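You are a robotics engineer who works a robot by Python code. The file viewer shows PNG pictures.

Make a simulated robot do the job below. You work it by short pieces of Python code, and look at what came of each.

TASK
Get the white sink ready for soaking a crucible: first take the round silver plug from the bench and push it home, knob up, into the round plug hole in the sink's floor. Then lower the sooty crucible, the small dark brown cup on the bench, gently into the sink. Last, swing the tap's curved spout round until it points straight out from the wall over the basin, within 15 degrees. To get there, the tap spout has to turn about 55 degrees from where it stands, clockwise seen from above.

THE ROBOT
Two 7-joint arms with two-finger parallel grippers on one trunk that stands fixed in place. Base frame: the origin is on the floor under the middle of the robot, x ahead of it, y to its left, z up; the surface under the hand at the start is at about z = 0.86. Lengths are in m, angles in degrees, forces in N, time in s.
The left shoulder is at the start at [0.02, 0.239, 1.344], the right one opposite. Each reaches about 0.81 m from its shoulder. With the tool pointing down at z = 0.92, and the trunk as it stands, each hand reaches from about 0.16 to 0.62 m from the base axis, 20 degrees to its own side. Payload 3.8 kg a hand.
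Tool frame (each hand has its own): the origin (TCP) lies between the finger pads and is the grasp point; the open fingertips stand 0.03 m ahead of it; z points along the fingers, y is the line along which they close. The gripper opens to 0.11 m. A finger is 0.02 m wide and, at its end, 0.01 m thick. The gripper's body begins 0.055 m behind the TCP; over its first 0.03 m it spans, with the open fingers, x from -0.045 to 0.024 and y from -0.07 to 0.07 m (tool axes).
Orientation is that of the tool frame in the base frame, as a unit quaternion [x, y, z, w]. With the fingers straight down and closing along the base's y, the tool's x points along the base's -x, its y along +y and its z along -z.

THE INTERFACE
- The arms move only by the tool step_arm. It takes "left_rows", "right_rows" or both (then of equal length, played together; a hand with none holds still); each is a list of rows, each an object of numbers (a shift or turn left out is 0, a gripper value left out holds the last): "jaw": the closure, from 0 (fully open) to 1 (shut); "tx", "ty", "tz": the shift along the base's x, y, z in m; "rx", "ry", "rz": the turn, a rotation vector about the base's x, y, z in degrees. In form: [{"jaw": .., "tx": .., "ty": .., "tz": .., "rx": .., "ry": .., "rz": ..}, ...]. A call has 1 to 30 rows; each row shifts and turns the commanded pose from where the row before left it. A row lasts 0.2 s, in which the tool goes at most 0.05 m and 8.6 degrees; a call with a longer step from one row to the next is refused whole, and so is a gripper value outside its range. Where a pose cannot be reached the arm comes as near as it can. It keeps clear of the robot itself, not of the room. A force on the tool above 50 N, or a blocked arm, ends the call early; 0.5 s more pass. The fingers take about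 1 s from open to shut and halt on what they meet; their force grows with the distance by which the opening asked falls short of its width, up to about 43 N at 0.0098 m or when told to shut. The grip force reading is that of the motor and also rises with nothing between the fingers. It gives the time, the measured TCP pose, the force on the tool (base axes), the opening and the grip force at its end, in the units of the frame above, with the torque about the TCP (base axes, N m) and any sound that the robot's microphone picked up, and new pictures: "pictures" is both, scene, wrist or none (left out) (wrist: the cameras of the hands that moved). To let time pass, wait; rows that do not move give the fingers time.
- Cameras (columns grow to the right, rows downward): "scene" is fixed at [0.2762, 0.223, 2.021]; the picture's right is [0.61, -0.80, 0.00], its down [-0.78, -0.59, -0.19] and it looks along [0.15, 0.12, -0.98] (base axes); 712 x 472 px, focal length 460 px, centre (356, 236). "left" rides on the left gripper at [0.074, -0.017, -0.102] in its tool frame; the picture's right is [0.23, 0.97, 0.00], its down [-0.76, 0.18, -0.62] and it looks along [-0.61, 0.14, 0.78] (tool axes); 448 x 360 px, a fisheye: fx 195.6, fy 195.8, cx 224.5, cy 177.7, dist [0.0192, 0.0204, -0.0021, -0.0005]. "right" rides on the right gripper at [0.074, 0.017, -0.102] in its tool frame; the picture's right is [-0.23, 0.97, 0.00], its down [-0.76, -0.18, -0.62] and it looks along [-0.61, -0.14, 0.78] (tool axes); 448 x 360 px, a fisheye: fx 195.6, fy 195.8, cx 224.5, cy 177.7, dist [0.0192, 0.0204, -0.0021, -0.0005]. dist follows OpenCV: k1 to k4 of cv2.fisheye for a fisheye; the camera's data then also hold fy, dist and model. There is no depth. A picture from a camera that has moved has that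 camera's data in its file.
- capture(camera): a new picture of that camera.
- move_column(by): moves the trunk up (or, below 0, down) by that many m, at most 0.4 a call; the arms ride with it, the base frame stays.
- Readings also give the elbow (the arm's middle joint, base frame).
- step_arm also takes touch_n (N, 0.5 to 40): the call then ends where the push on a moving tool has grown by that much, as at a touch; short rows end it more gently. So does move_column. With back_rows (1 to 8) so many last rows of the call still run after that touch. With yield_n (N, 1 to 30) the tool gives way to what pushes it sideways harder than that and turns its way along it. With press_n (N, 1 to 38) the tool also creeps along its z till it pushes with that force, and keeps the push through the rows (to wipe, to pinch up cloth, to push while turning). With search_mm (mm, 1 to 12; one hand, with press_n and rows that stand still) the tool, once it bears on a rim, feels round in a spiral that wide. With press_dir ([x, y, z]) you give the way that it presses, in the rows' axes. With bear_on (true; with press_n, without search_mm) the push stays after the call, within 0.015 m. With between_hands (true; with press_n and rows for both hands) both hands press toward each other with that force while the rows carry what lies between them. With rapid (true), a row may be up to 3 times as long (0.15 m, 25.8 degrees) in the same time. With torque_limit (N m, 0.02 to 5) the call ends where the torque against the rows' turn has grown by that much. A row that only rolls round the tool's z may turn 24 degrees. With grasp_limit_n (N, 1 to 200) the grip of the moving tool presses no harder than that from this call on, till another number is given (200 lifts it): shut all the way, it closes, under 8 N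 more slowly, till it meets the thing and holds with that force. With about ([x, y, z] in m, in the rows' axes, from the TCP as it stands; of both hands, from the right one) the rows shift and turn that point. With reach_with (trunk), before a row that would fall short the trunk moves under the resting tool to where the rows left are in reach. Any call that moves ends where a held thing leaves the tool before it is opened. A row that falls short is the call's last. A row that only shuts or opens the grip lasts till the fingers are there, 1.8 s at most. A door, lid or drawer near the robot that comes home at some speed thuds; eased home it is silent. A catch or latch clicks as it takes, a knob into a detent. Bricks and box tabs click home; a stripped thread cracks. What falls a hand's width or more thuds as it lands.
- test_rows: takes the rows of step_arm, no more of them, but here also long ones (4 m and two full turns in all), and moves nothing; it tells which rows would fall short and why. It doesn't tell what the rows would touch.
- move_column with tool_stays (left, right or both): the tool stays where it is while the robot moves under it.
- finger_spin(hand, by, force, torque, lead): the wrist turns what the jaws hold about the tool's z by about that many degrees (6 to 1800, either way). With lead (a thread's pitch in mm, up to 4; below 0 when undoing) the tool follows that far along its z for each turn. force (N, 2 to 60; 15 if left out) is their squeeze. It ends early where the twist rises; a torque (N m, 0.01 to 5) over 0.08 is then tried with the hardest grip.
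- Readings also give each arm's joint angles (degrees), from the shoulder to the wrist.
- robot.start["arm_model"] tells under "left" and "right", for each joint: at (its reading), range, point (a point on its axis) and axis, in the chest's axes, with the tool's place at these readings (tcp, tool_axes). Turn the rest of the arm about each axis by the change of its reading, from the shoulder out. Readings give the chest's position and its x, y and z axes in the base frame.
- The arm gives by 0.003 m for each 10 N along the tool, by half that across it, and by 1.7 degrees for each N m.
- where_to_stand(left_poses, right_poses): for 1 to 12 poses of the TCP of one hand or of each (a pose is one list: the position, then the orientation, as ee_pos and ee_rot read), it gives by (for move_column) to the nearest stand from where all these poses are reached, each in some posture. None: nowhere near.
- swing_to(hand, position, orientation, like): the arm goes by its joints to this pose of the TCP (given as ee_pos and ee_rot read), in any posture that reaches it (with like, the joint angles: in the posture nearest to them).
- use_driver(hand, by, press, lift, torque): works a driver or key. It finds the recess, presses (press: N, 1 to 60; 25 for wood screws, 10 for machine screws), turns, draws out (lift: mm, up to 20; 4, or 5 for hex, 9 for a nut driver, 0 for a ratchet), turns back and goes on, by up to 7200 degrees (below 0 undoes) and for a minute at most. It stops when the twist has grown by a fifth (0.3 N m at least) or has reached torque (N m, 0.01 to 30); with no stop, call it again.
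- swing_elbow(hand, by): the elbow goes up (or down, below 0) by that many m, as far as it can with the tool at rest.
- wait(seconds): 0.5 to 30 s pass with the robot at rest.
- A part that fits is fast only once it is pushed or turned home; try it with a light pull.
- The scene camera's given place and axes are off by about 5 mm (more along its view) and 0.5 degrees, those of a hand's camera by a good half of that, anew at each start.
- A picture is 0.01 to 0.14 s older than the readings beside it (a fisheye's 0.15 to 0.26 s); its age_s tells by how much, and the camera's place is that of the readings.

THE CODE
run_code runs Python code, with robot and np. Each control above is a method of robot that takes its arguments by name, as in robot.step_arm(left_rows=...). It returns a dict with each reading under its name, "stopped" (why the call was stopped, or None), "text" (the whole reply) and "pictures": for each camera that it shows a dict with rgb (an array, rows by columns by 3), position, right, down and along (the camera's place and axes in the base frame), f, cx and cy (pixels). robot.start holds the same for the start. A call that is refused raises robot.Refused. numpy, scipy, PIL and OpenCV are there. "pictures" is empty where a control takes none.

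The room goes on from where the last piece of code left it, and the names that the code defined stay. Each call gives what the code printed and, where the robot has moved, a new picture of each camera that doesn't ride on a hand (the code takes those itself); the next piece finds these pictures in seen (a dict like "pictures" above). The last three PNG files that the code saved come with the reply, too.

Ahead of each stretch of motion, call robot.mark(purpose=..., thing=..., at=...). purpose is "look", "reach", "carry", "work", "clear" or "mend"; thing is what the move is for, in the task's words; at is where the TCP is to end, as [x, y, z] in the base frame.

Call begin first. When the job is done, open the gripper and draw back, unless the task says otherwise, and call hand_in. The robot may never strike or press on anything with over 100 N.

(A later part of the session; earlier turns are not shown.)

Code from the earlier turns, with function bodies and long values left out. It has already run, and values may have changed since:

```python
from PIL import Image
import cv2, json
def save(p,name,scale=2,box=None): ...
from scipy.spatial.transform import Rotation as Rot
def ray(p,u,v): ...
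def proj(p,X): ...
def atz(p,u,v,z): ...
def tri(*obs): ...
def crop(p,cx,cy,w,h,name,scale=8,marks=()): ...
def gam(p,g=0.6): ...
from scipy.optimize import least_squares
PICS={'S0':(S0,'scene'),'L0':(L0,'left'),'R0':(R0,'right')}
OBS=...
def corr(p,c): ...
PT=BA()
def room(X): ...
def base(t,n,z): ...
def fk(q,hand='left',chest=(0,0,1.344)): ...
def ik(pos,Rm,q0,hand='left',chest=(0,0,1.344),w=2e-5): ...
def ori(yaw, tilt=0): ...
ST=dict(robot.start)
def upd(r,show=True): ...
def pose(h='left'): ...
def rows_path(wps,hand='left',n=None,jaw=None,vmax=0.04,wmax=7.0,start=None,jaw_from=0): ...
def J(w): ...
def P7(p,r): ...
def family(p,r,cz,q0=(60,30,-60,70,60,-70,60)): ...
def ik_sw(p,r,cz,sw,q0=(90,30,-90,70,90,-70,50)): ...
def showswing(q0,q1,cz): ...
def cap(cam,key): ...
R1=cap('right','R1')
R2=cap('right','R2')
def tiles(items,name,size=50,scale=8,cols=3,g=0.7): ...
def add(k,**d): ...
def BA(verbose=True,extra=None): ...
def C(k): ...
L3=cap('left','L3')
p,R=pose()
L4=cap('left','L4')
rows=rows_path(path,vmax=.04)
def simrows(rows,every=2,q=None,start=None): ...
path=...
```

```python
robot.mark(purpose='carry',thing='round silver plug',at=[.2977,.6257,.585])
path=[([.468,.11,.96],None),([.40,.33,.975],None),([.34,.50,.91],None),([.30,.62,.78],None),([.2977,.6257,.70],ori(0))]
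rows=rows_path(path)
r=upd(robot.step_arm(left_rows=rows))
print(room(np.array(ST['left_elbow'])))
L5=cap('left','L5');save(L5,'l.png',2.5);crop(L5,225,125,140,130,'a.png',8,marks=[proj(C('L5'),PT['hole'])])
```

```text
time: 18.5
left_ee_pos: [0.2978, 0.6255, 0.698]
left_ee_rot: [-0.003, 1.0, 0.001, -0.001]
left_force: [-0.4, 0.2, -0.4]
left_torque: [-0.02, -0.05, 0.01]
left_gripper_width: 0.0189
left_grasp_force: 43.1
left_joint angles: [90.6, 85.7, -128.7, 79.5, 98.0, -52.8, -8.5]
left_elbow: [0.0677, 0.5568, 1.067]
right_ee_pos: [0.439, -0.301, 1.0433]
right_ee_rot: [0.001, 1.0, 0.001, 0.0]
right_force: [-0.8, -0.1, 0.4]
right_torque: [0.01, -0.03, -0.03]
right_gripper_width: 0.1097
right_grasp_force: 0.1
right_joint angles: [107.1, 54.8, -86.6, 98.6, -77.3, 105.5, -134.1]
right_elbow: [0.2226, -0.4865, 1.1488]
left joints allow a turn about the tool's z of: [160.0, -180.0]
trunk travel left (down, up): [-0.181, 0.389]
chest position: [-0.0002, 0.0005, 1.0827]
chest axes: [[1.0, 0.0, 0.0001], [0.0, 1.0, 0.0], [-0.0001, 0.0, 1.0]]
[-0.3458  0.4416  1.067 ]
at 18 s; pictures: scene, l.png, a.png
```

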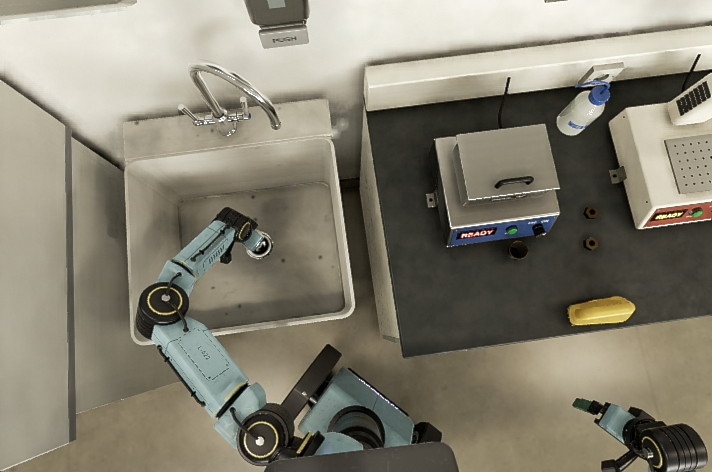

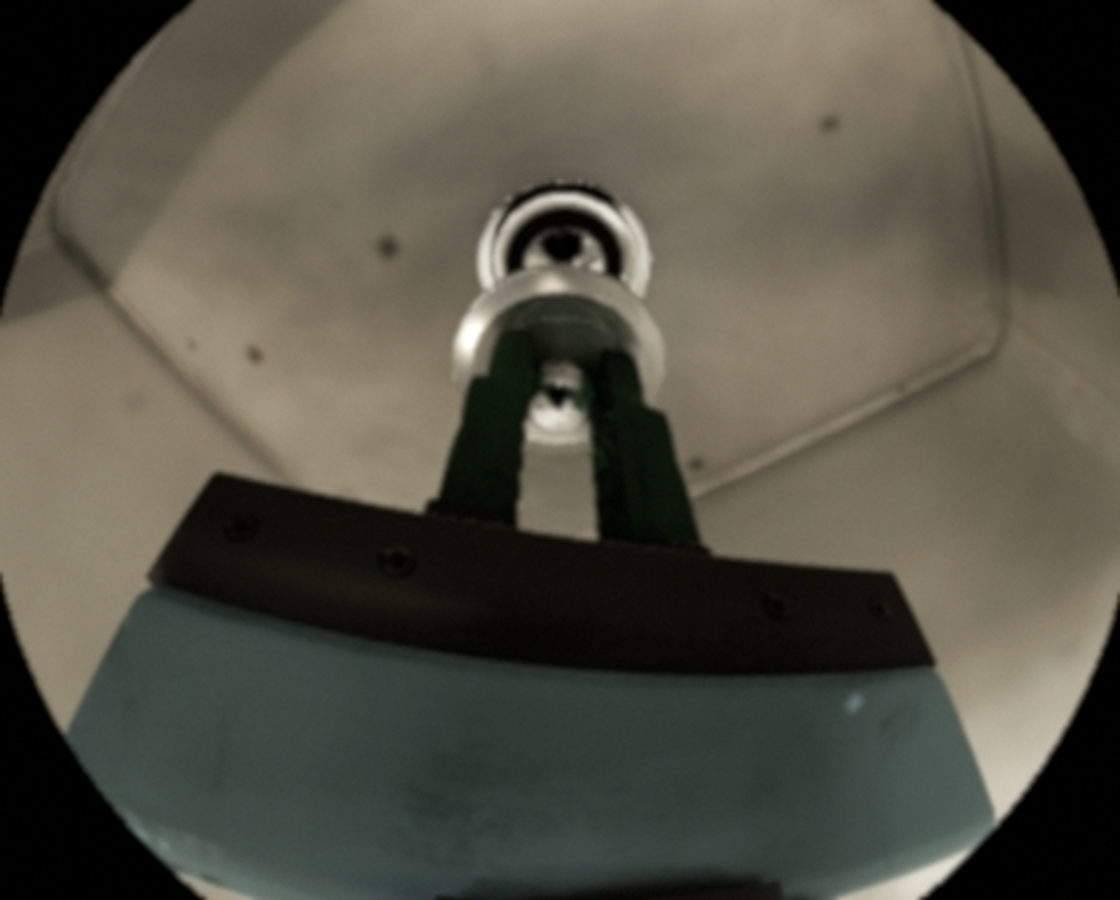

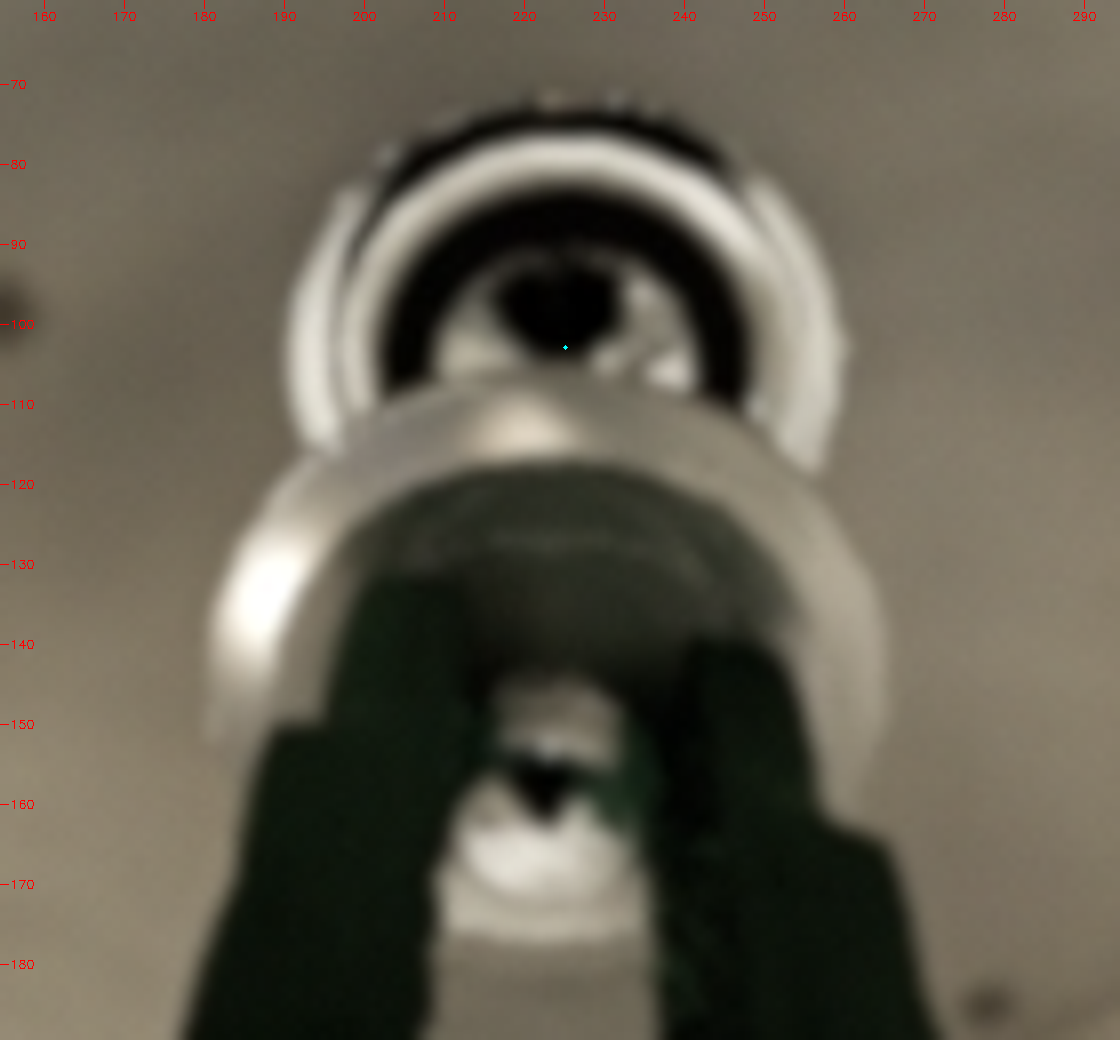

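```python
from scipy.ndimage import map_coordinates,gaussian_filter1d
def fitcirc(p,c,z,r0,r1,angs,sign):
    g=p['rgb'].astype(float).mean(2);pts=[];rs=np.linspace(r0,r1,60)
    for a in np.radians(angs):
        X=np.c_[c[0]+rs*np.cos(a),c[1]+rs*np.sin(a),np.full(60,z)];uv=proj(p,X)
        v=gaussian_filter1d(map_coordinates(g,[uv[:,1],uv[:,0]],order=3),2,order=1)*sign
        pts.append(X[np.argmax(v),:2])
    pts=np.array(pts)
    s=least_squares(lambda x:np.linalg.norm(pts-x[:2],axis=1)-x[2],[c[0],c[1],(r0+r1)/2],loss='soft_l1',f_scale=.0003)
    return s.x,round(float(np.std(s.fun)),5)
for z in (.548,.55,.553): print('black ring',z,fitcirc(C('L5'),PT['hole'],z,.025,.034,np.arange(95,290,5),1))
print('scene',fitcirc(C('S2'),PT['hole'],.55,.024,.036,np.arange(0,360,10),1))
print('L0',fitcirc(C('L0'),PT['hole'],.55,.024,.038,np.arange(0,360,10),1))
print('plug L4',fitcirc(C('L4'),[.473,.1],.863,.03,.04,np.r_[np.arange(85,300,5),0,5,10,15,20,25],-1),'tcp .4723 .1006 .899, tilt ->',np.array([.4723,.1006,.899])+Rot.from_quat([0.001, 1.0, 0.0, -0.004]).apply([0,0,.036]))
print('plug L3',fitcirc(C('L3'),[.473,.1],.863,.03,.04,np.r_[np.arange(115,250,5),np.arange(-35,60,5)],-1))
print('plug L2',fitcirc(C('L2'),[.473,.1],.863,.03,.04,np.arange(0,360,5),-1))
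print('plug S0',fitcirc(C('S0'),[.473,.1],.863,.028,.04,np.arange(0,360,5),-1))
for n in('sp1','sp3','sp5','sp7'): print(n,proj(C('L5'),PT[n]))
tiles([('L5',n) for n in('sp1','sp3','sp5','sp7')],'a.png',30,10,4,1)
PICS['S5']=(seen['scene'],'scene');crop(seen['scene'],250,240,70,70,'b.png',12);
```

```text
black ring 0.548 (array([0.3006, 0.6265, 0.0308]), 0.00038)
black ring 0.55 (array([0.3   , 0.6263, 0.0306]), 0.00036)
black ring 0.553 (array([0.2991, 0.6261, 0.0302]), 0.00037)
scene (array([0.2979, 0.6259, 0.0306]), 0.00099)
L0 (array([0.2979, 0.6261, 0.0303]), 0.00053)
plug L4 (array([0.475 , 0.0983, 0.0343]), 0.00102) tcp .4723 .1006 .899, tilt -> [0.472  0.1006 0.863 ]
plug L3 (array([0.4732, 0.1012, 0.0326]), 0.00154)
plug L2 (array([0.4744, 0.1005, 0.0351]), 0.00037)
plug S0 (array([0.4734, 0.0991, 0.0342]), 0.00055)
sp1 [154.2691  96.4649]
sp3 [ 98.2939 141.7584]
sp5 [334.2346  46.6064]
sp7 [278.1393 184.4605]
at 18 s; pictures: a.png, b.png
```

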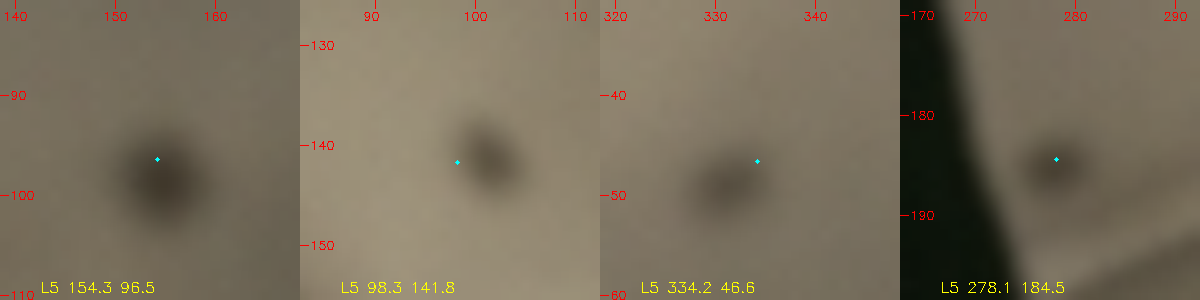

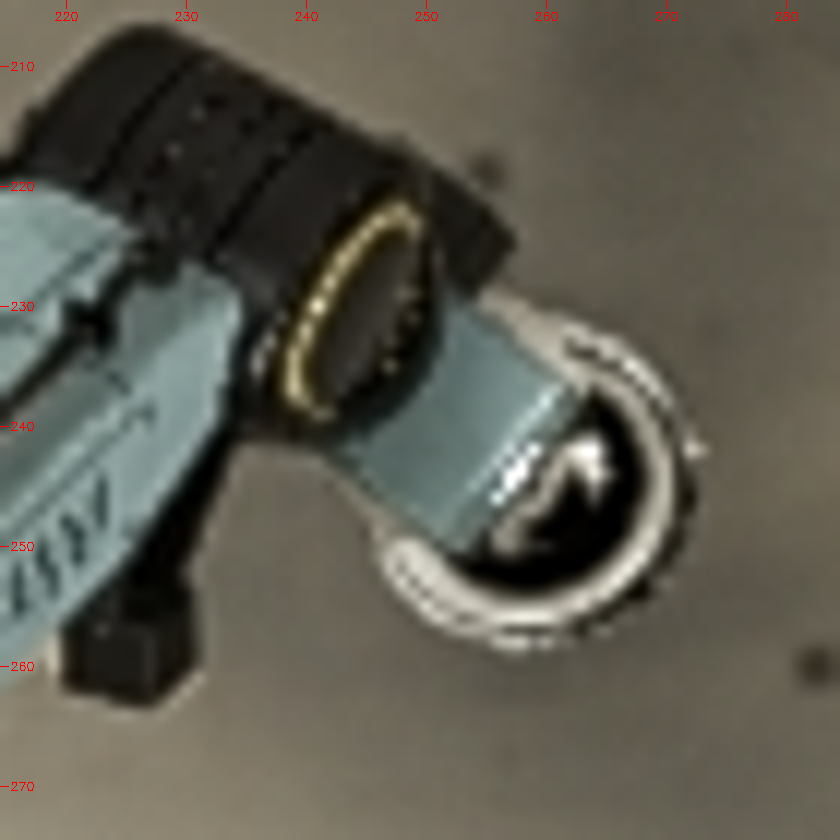

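```python
robot.mark(purpose='carry',thing='round silver plug',at=[.298,.6265,.59])
r=upd(robot.step_arm(left_rows=rows_path([([.298,.6265,.618],ori(0))],vmax=.022)),False)
print(ST['left_ee_pos'],ST['left_ee_rot'],ST['left_force'],room(np.array(ST['left_elbow'])),r['stopped'])
L6=cap('left','L6');crop(L6,225,135,140,130,'a.png',7)
p,R=pose();d=np.array([.298,.6265])-p[:2]
rows=[dict(tx=float(d[0]),ty=float(d[1]),tz=-.004)]+[dict(tz=-.003)]*12
r=upd(robot.step_arm(left_rows=rows,touch_n=3))
L7=cap('left','L7');crop(L7,225,135,140,130,'b.png',7);
```

```text
[0.2991, 0.6253, 0.6196] [-0.001, 1.0, 0.001, 0.001] [-0.1, -0.4, -0.3] [-0.3053  0.4612  1.0323] None
time: 22.9
left_ee_pos: [0.2979, 0.6267, 0.5897]
left_ee_rot: [-0.001, 1.0, 0.001, 0.001]
left_force: [-0.4, 1.1, 0.5]
left_torque: [0.04, -0.01, 0.0]
left_gripper_width: 0.0189
left_grasp_force: 43.4
left_joint angles: [60.7, 70.6, -118.6, 60.1, 116.2, -37.1, -20.9]
left_elbow: [0.1311, 0.5326, 1.0081]
right_ee_pos: [0.4391, -0.3008, 1.043]
right_ee_rot: [0.001, 1.0, 0.001, 0.0]
right_force: [-0.4, -0.2, -0.1]
right_torque: [0.03, 0.01, 0.02]
right_gripper_width: 0.1097
right_grasp_force: 0.1
right_joint angles: [106.9, 54.8, -86.6, 98.7, -77.4, 105.4, -134.1]
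right_elbow: [0.2226, -0.4865, 1.1488]
left joints allow a turn about the tool's z of: [150.0, -200.0]
trunk travel left (down, up): [-0.181, 0.389]
chest position: [0.0005, 0.0004, 1.085]
chest axes: [[1.0, 0.0, 0.0], [0.0, 1.0, 0.0002], [0.0, -0.0002, 1.0]]
stopped in row 12 (left hand): the force on the tool changed by as much as was asked; the commanded pose now lies on the row's line, as far along as the tool got
at 23 s; pictures: scene, a.png, b.png
```

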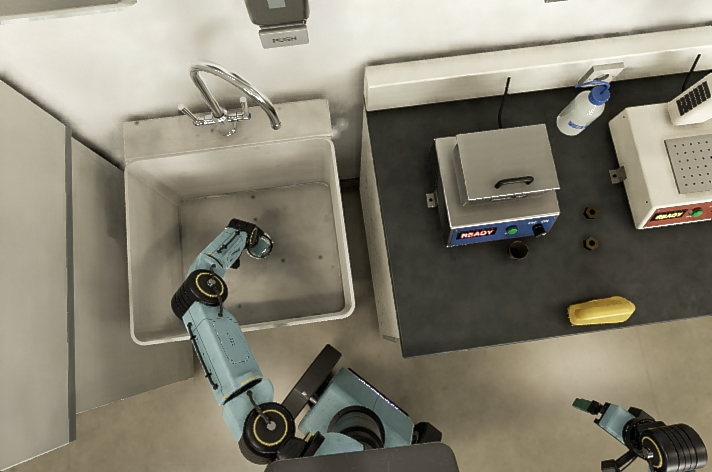

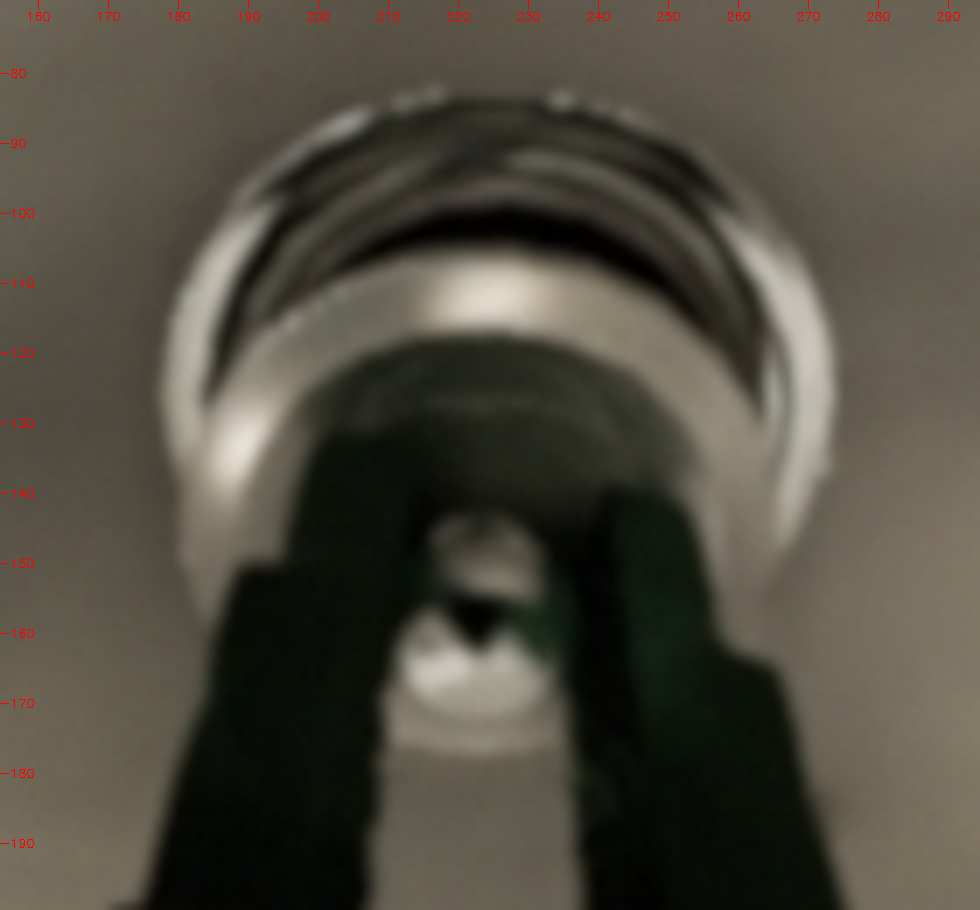

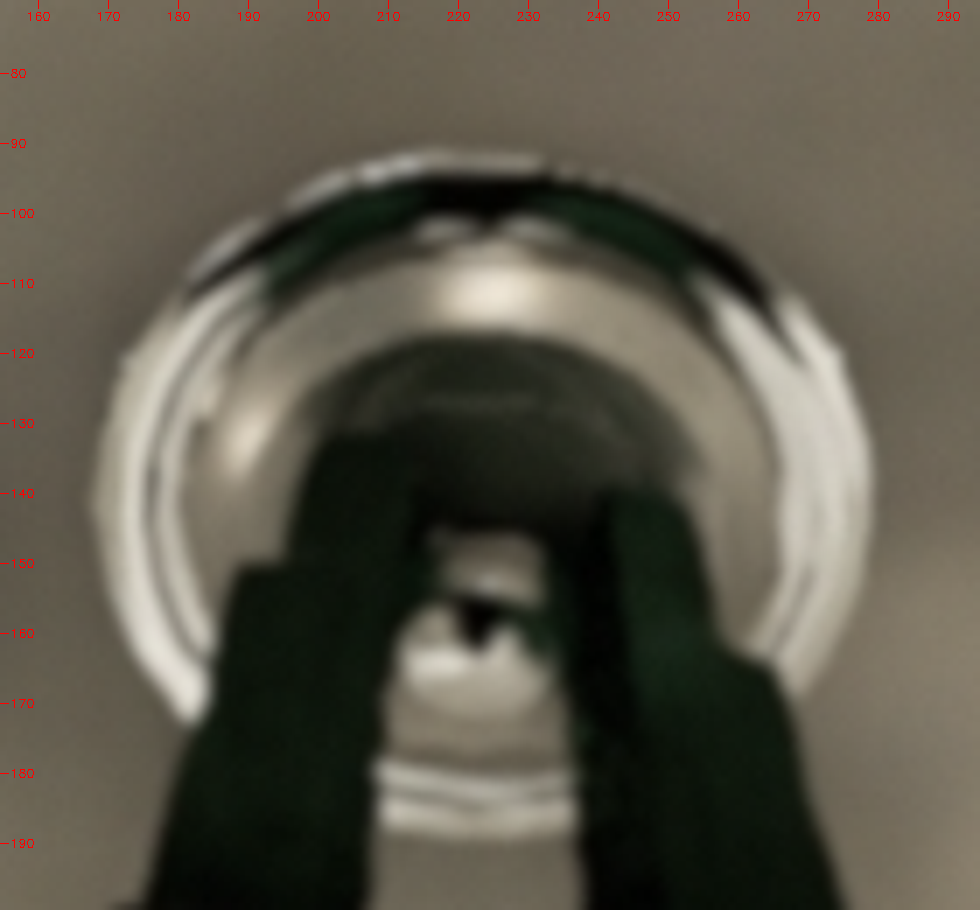

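```python
def brief(r):
    upd(r,False)
    print('\n'.join(l for l in r['text'].split('\n') if not l.startswith(('right','chest axes','trunk','left joints'))))
robot.mark(purpose='work',thing='round silver plug',at=[.298,.6265,.586])
r=robot.step_arm(left_rows=[dict()]*8,press_n=25);brief(r)
L8=cap('left','L8');crop(L8,225,135,140,130,'b.png',7);
```

```text
time: 24.7
left_ee_pos: [0.2988, 0.6286, 0.5878]
left_ee_rot: [0.004, 1.0, 0.0, 0.005]
left_force: [-3.9, -2.8, 22.4]
left_mean force: [-2.67, -2.64, 20.07]
left_torque: [-0.02, -0.07, -0.19]
left_gripper_width: 0.019
left_grasp_force: 43.1
left_joint angles: [59.2, 70.0, -117.4, 58.7, 117.9, -37.1, -23.1]
left_elbow: [0.132, 0.5335, 1.0057]
chest position: [-0.0005, -0.0033, 1.0846]
at 25 s; pictures: scene, b.png
```

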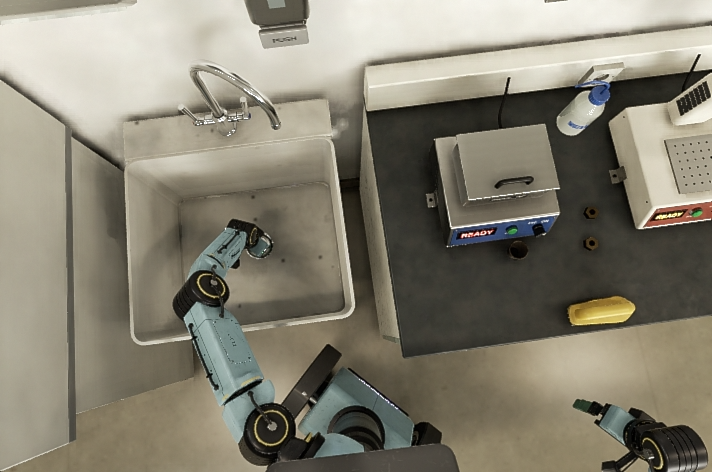

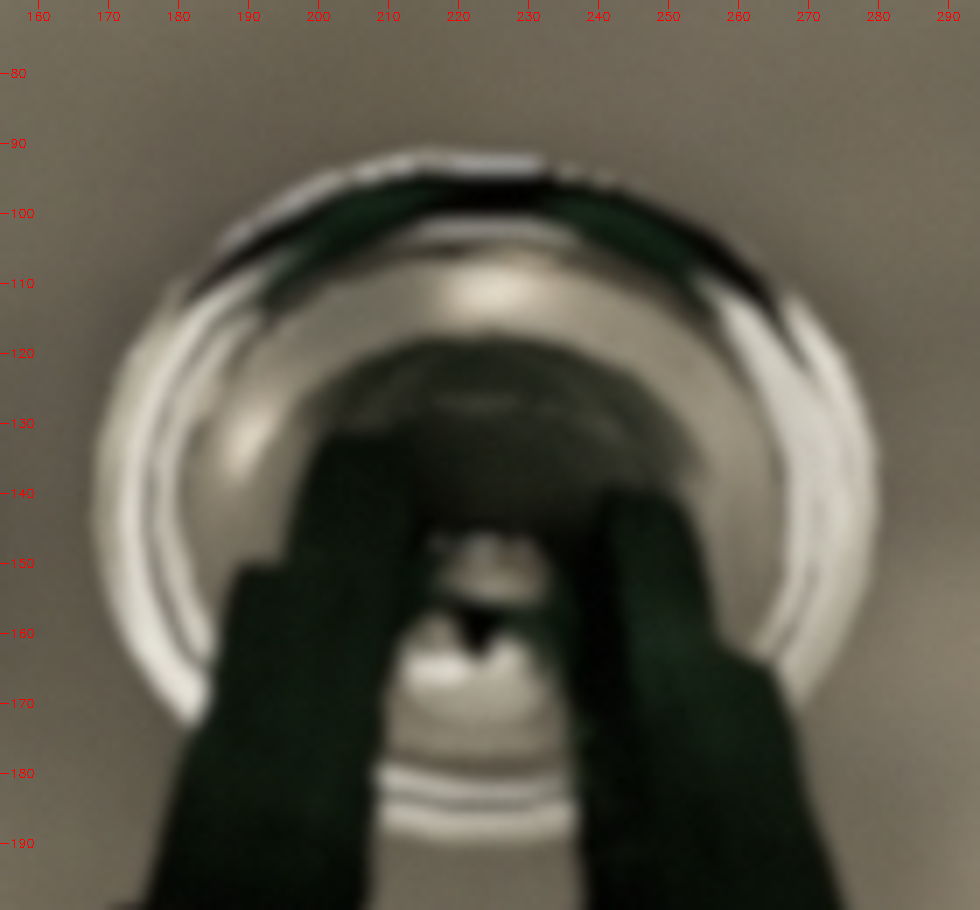

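```python
r=robot.wait(seconds=.5);brief(r)
```

```text
time: 25.2
left_ee_pos: [0.2989, 0.6287, 0.5877]
left_ee_rot: [0.004, 1.0, 0.0, 0.005]
left_force: [-3.2, -1.9, 22.0]
left_mean force: [-2.92, -2.35, 22.38]
left_torque: [-0.1, -0.05, -0.18]
left_gripper_width: 0.019
left_grasp_force: 43.2
left_joint angles: [59.2, 70.0, -117.4, 58.6, 117.9, -37.1, -23.1]
left_elbow: [0.132, 0.5335, 1.0057]
chest position: [-0.0004, -0.0033, 1.0846]
at 25 s; pictures: scene
```

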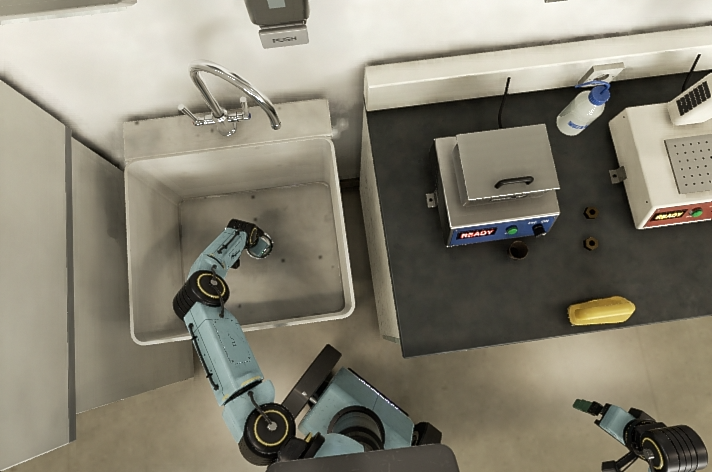

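```python
def up(dz):
    r=upd(robot.step_arm(left_rows=[dict(tz=dz),dict(),dict(),dict()]),False)
    print(dz,ST['left_ee_pos'],ST['left_force'],ST['left_mean force'],r['stopped'],[l for l in r['text'].split('\n') if 'sound' in l or 'heard' in l]);return ST['left_mean force'][2]
f=up(.004)
for i in range(3):
    if f<-1.8 or ST['left_ee_pos'][2]>.5915: break
    f=up(float(np.clip((f+2.8)*.00034,.0005,.005)))
L9=cap('left','L9');crop(L9,225,135,140,130,'b.png',7);
```

```text
0.004 [0.299, 0.6287, 0.5877] [-1.2, -0.3, 10.8] [-1.03, -0.65, 11.88] None []
0.0049912 [0.2989, 0.6285, 0.5878] [1.0, 1.4, 3.1] [1.32, 0.73, 2.43] None []
0.0017782000000000002 [0.2973, 0.6274, 0.5878] [1.0, -0.3, -0.1] [-0.04, 0.18, -0.31] None []
0.0008466 [0.2979, 0.6267, 0.5898] [-0.6, 0.1, -0.9] [-0.29, -0.1, -0.29] None []
at 29 s; pictures: scene, b.png
```

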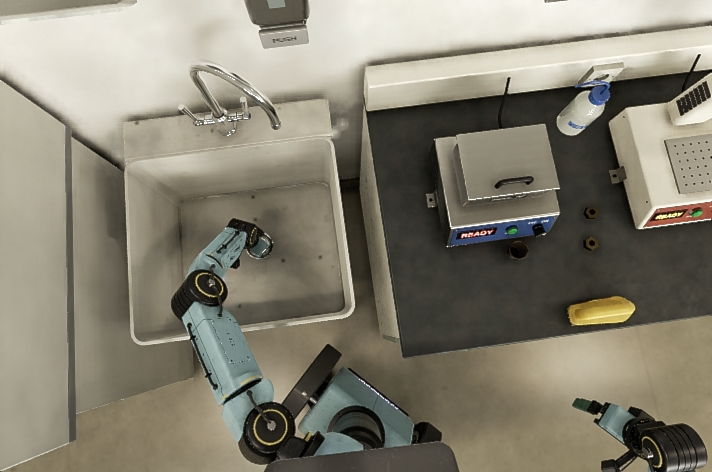

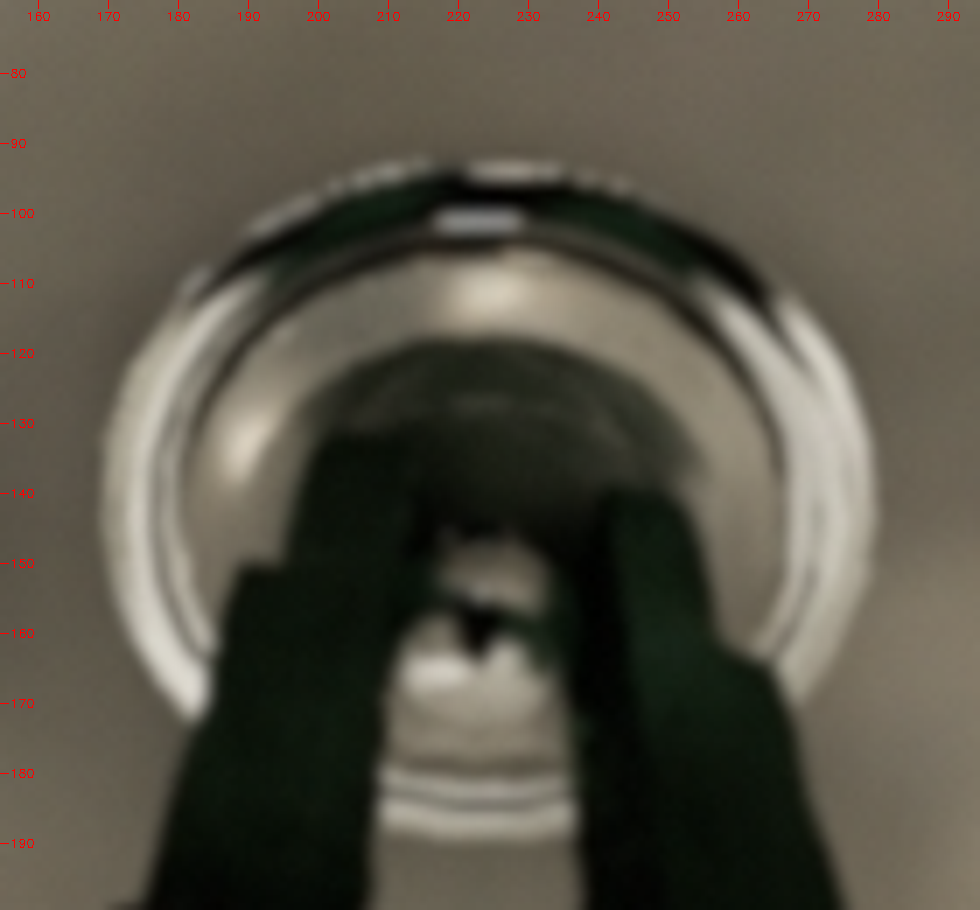

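```python
def spot(k,uv,rad=9):
    g=PICS[k][0]['rgb'].astype(float).mean(2)
    d=cv2.GaussianBlur(g,(0,0),7)-cv2.GaussianBlur(g,(0,0),2)
    x,y=int(round(uv[0])),int(round(uv[1]));w=d[y-rad:y+rad+1,x-rad:x+rad+1]
    m=np.clip(w-.6*w.max(),0,None);yy,xx=np.mgrid[-rad:rad+1,-rad:rad+1]
    return (x+(m*xx).sum()/m.sum(),y+(m*yy).sum()/m.sum()),w.max()
for n in('sp1','sp3','sp5'): 
    uv,s=spot('L5',proj(C('L5'),PT[n]));OBS[n]['L5']=uv
    PT[n]=tri(*[(C(k),*v) for k,v in OBS[n].items()])[0];print(n,uv,PT[n])
OBS['sp7']['L5']=(277.9,185.3)
for k in('L6','L7','L8','L9'):
    for n in('sp1','sp3','sp5'):
        pv=proj(C(k),PT[n]);uv,s=spot(k,pv);print(k,n,pv.round(1),np.round(uv,2),round(s,1))
save(L8,'l.png',2.5)
Image.fromarray(np.vstack([np.hstack([crop(gam(p,.7),224,140,124,110,None,6) for p in pp]) for pp in((L6,L7),(L8,L9))])).save('a.png')
Image.fromarray(np.hstack([crop(gam(R2,.45),428,95,44,44,None,14),crop(gam(R1,.45),358,67,44,44,None,14)])).save('b.png')
```

```text
sp1 (np.float64(154.699574309499), np.float64(98.60667466596288)) [0.3065 0.532  0.5517]
sp3 (np.float64(101.55828810521133), np.float64(141.58800581744612)) [0.3883 0.4436 0.5519]
sp5 (np.float64(331.4077682113546), np.float64(49.07374878516543)) [0.1842 0.7366 0.5509]
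L6 sp1 [130.5 118.4] [130.42 120.94] 25.4
L6 sp3 [ 74.7 169.5] [ 74.93 171.  ] 24.1
L6 sp5 [371.   51.8] [371.09  54.2 ] 19.9
L7 sp1 [115.4 133.3] [115.06 136.52] 26.7
L7 sp3 [ 61.8 184.9] [ 61.56 186.98] 23.5
L7 sp5 [390.5  57.8] [391.94  60.14] 21.8
L8 sp1 [114.7 133.5] [114.42 137.33] 26.9
L8 sp3 [ 62.1 185.4] [ 61.9  187.72] 23.0
L8 sp5 [392.7  55.4] [394.06  58.78] 21.7
L9 sp1 [115.4 132.6] [115.94 137.06] 26.2
L9 sp3 [ 62.1 184.4] [ 62.72 187.3 ] 22.4
L9 sp5 [390.6  56.4] [392.35  60.12] 20.9
at 29 s; pictures: l.png, a.png, b.png
```

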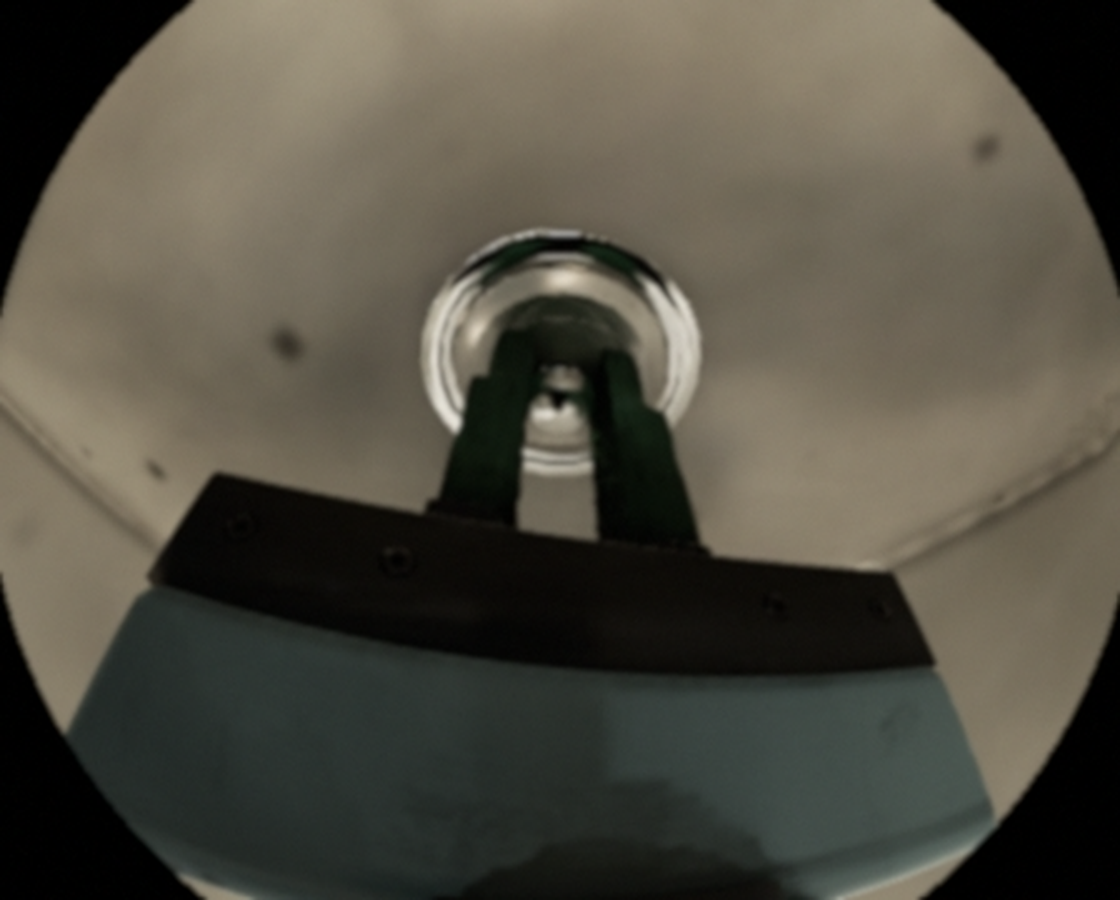

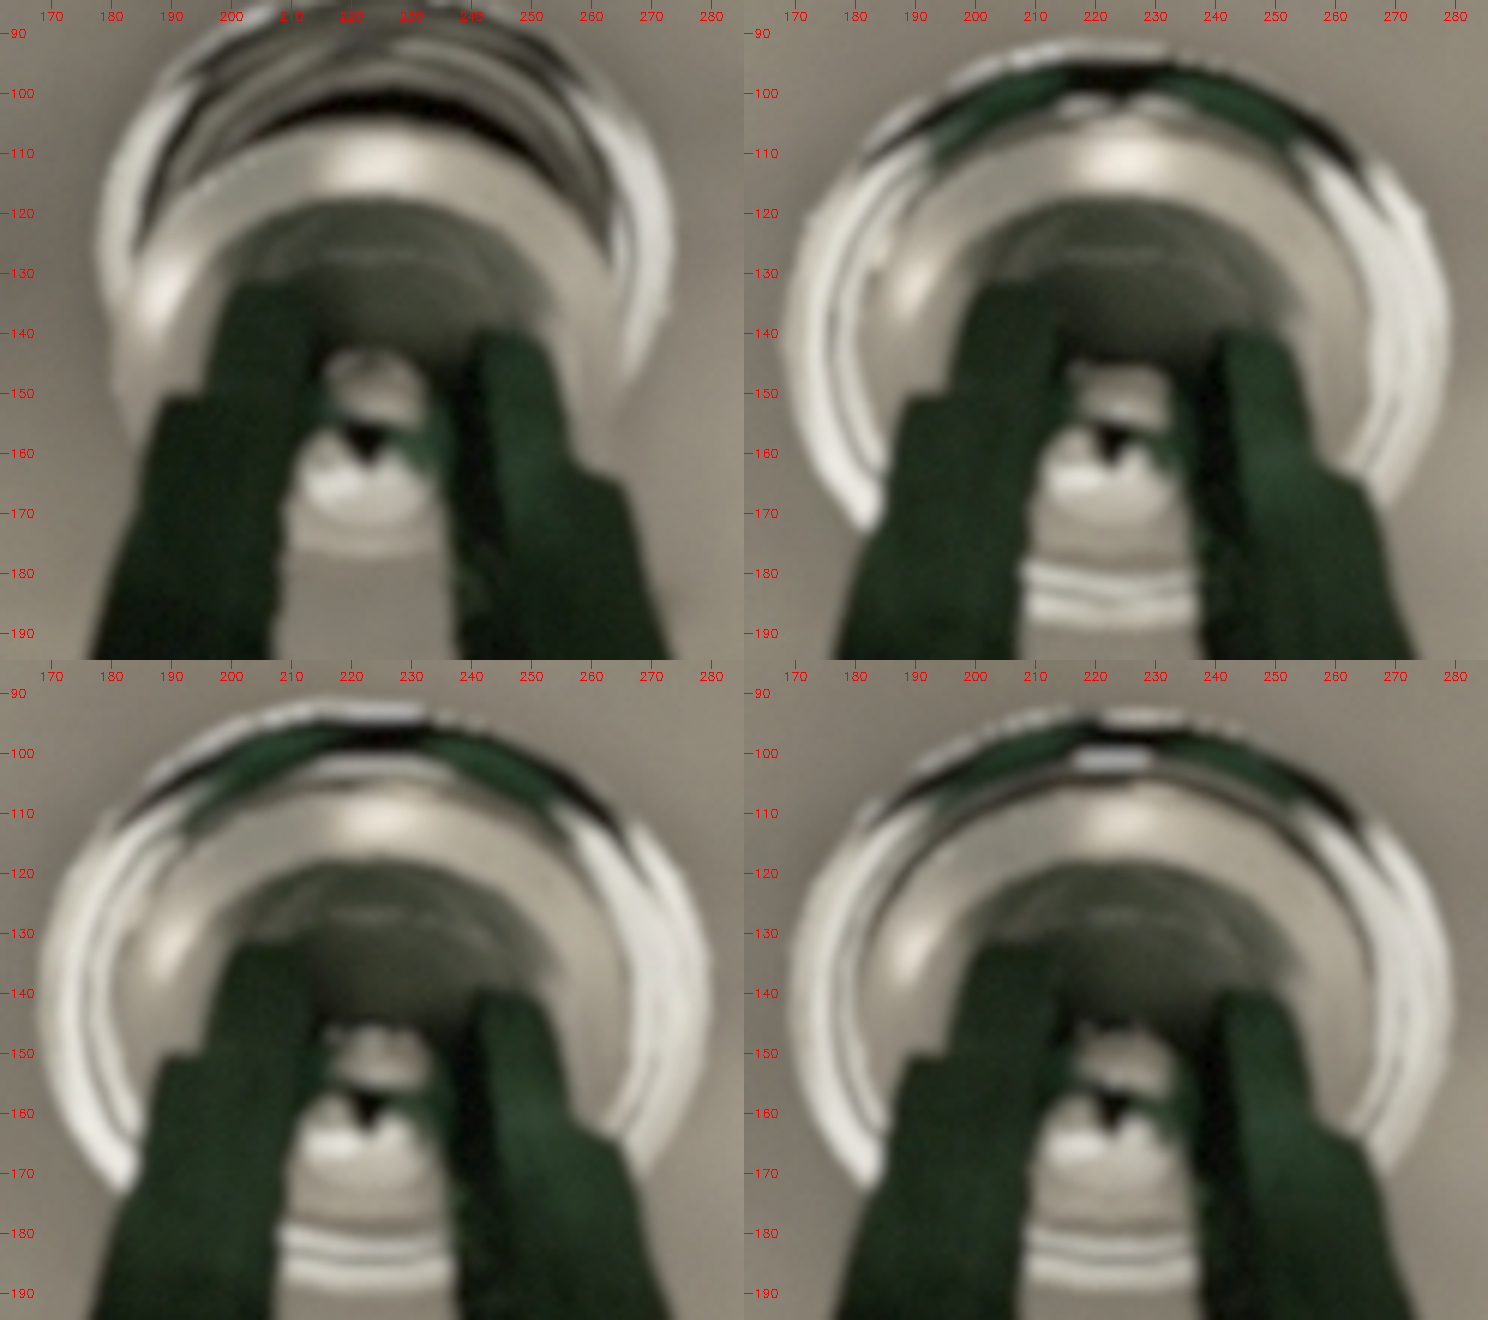

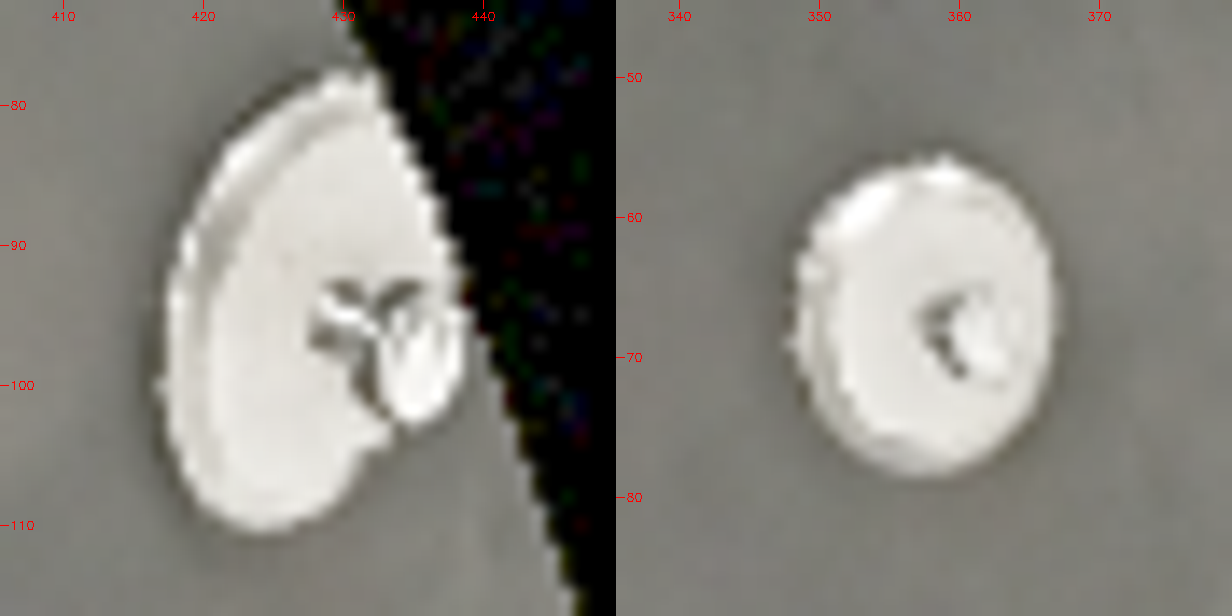

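```python
for k in('L6','L7','L8','L9'):
    for n in('sp1','sp3','sp5'): OBS[n][k]=spot(k,proj(C(k),PT[n]))[0]
add('L3',knob=(224.8,160.5))
PT.update(BA(verbose=['sp1','sp2','sp3','sp5','sp7','hole','plug','knob','cruc','screw','splash','bcorner']))
zf=np.mean([PT[n][2] for n in('sp1','sp3','sp5')]);print('floor',zf)
ang=np.r_[np.arange(75,140,4),np.arange(250,310,4),np.arange(0,26,4)]
for k in('L7','L8','L9'): print(k,'ring outer',fitcirc(C(k),[.299,.6265],zf,.0405,.049,np.r_[ang,np.arange(175,200,4)],-1),C(k)['position'])
print('L6 ring',fitcirc(C('L6'),[.299,.6265],zf,.0405,.049,np.r_[np.arange(85,140,4),np.arange(250,300,4)],-1))
print('L5 black',fitcirc(C('L5'),PT['hole'],zf,.025,.034,np.arange(95,290,5),1))
for dz in(0,.002,.004,.006):
    print(dz,'plug edge L8',fitcirc(C('L8'),[.299,.6265],zf+dz,.031,.0375,np.r_[np.arange(85,130,4),np.arange(265,305,4),np.arange(0,26,4)],1),
     'top face',fitcirc(C('L8'),[.299,.6265],zf+dz,.02,.031,np.arange(125,250,4),1))
for z in(.860,.862,.864,.866): print(z,'L2',fitcirc(C('L2'),[.473,.1],z,.031,.04,np.arange(0,360,5),-1),'L3',fitcirc(C('L3'),[.473,.1],z,.031,.04,np.r_[np.arange(125,245,5),np.arange(-25,50,5)],-1),'R2',fitcirc(C('R2'),[.473,.1],z,.031,.042,np.arange(185,370,5),-1))
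```

```text
scene [-0.0022 -0.0007 -0.0061] [ 0.1052  0.4886 -0.0155]
left [-0.0006  0.     -0.0003] [ 0.0041 -0.357   0.3219]
right [ 0.0002 -0.0003  0.0006] [-0.2603  0.2897  0.1956]
plug [0.4738 0.1004 0.8656] [0.2641 0.406 ] {'S0': 0.1, 'L0': 0.1, 'R0': 0.2, 'L1': 0.1, 'R1': 0.2, 'R2': 0.3, 'L2': 0.4}
knob [0.4748 0.1008 0.8832] [0.2645 0.407 ] {'S0': 0.3, 'R0': 0.4, 'L1': 0.4, 'R1': 0.3, 'R2': 0.2, 'L2': 0.8, 'L0': 1.1, 'L3': 0.2}
hole [0.301  0.6259 0.5524] [-0.2298  0.6555] {'S0': 0.2, 'L0': 0.0, 'R0': 0.1, 'L1': 0.2, 'L2': 0.2}
sp1 [0.3092 0.5326 0.5537] [-0.158   0.5953] {'S0': 0.1, 'L0': 0.3, 'R0': 0.4, 'L1': 0.2, 'L5': 0.1, 'L6': 0.1, 'L7': 0.0, 'L8': 0.1, 'L9': 0.1}
sp2 [0.3591 0.6897 0.5542] [-0.2338  0.7416] {'S0': 0.1, 'L0': 0.1, 'R0': 0.1, 'L1': 0.1, 'L2': 0.1}
sp3 [0.3903 0.4441 0.5538] [-0.0381  0.59  ] {'S0': 0.1, 'L0': 0.3, 'L5': 0.3, 'L6': 0.1, 'L7': 0.1, 'L8': 0.1, 'L9': 0.1}
sp5 [0.1879 0.7349 0.5558] [-0.3868  0.6525] {'S0': 0.1, 'L0': 0.4, 'L5': 0.2, 'L6': 0.2, 'L7': 0.1, 'L8': 0.0, 'L9': 0.1}
sp7 [0.4142 0.7457 0.5523] [-0.2344  0.8202] {'L0': 0.1, 'R0': 0.2, 'L1': 0.2, 'L5': 0.1}
bcorner [0.2933 0.0806 0.851 ] [0.1504 0.2644] {'S0': 0.2, 'L0': 0.9, 'R0': 0.1, 'L1': 0.0, 'R1': 0.4}
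screw [0.6602 0.2614 0.8672] [0.2819 0.6517] {'S0': 0.0, 'R0': 0.1, 'L1': 0.2}
cruc [0.676  0.0122 0.9041] [0.4694 0.4866] {'S0': 0.2, 'R0': 0.2, 'L0': 0.4, 'L1': 0.4, 'R1': 0.2, 'R2': 0.4}
splash [0.7589 0.544  0.8651] [0.1519 0.9213] {'S0': 0.4, 'R0': 0.3, 'L0': 0.4}
floor 0.5544459768202081
L7 ring outer (array([0.3014, 0.6262, 0.0452]), 0.00094) [0.2242 0.6098 0.6915]
L8 ring outer (array([0.3013, 0.6262, 0.0451]), 0.00125) [0.2242 0.6108 0.6896]
L9 ring outer (array([0.3015, 0.6262, 0.0451]), 0.001) [0.2242 0.6103 0.6918]
L6 ring (array([0.3015, 0.626 , 0.0451]), 0.00043)
L5 black (array([0.3   , 0.6256, 0.0302]), 0.00035)
0 plug edge L8 (array([0.3009, 0.6261, 0.0352]), 0.00033) top face (array([0.3042, 0.6265, 0.0286]), 0.00015)
0.002 plug edge L8 (array([0.3   , 0.626 , 0.0346]), 0.00034) top face (array([0.303 , 0.6262, 0.0282]), 0.00016)
0.004 plug edge L8 (array([0.2989, 0.6258, 0.034 ]), 0.00036) top face (array([0.3016, 0.6259, 0.0275]), 0.00069)
0.006 plug edge L8 (array([0.2979, 0.6256, 0.0335]), 0.00114) top face (array([0.3004, 0.6257, 0.0271]), 0.00077)
0.86 L2 (array([0.4766, 0.1012, 0.0356]), 0.00036) L3 (array([0.4753, 0.1004, 0.0335]), 0.00142) R2 (array([0.4705, 0.0951, 0.0365]), 0.00412)
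0.862 L2 (array([0.4761, 0.1011, 0.0353]), 0.00037) L3 (array([0.4745, 0.1002, 0.033 ]), 0.00134) R2 (array([0.4725, 0.1059, 0.037 ]), 0.00358)
0.864 L2 (array([0.4754, 0.1009, 0.035 ]), 0.00038) L3 (array([0.4735, 0.1001, 0.0324]), 0.00104) R2 (array([0.4744, 0.1023, 0.0339]), 0.0006)
0.866 L2 (array([0.4748, 0.1008, 0.0347]), 0.00037) L3 (array([0.4727, 0.0998, 0.0321]), 0.0011) R2 (array([0.4743, 0.1004, 0.0335]), 0.00074)
at 29 s; pictures: none, as the robot has not moved
```

```python
robot.mark(purpose='work',thing='round silver plug',at=[.2988,.627,.586])
r=upd(robot.step_arm(left_rows=[dict(tz=.005),dict(tz=.007),dict(tx=.0008,ty=.0003),dict(tz=-.006),dict(tz=-.004)]),False)
print(ST['left_ee_pos'],ST['left_force'],r['stopped'])
r=robot.step_arm(left_rows=[dict()]*10,press_n=36,search_mm=3);brief(r)
L10=cap('left','L10')
Image.fromarray(np.hstack([crop(gam(p,.7),224,140,124,110,None,6) for p in (L8,L10)])).save('a.png')
```

```text
[0.2989, 0.6269, 0.5917] [0.2, -0.6, -0.5] None
time: 47.3
left_ee_pos: [0.2979, 0.6313, 0.5876]
left_ee_rot: [0.001, 1.0, 0.001, 0.003]
left_force: [-3.2, 2.8, 7.4]
left_mean force: [-0.05, -0.48, 7.34]
left_torque: [-0.16, 0.08, -0.05]
left_gripper_width: 0.0189
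left_grasp_force: 43.0
left_joint angles: [55.0, 70.4, -110.3, 58.0, 113.9, -39.1, -21.7]
left_elbow: [0.1212, 0.535, 0.9997]
the left tool went since the first touch: [0.0017, 0.0034, -0.0004]
chest position: [-0.0002, 0.0001, 1.0852]
at 47 s; pictures: scene, a.png
```

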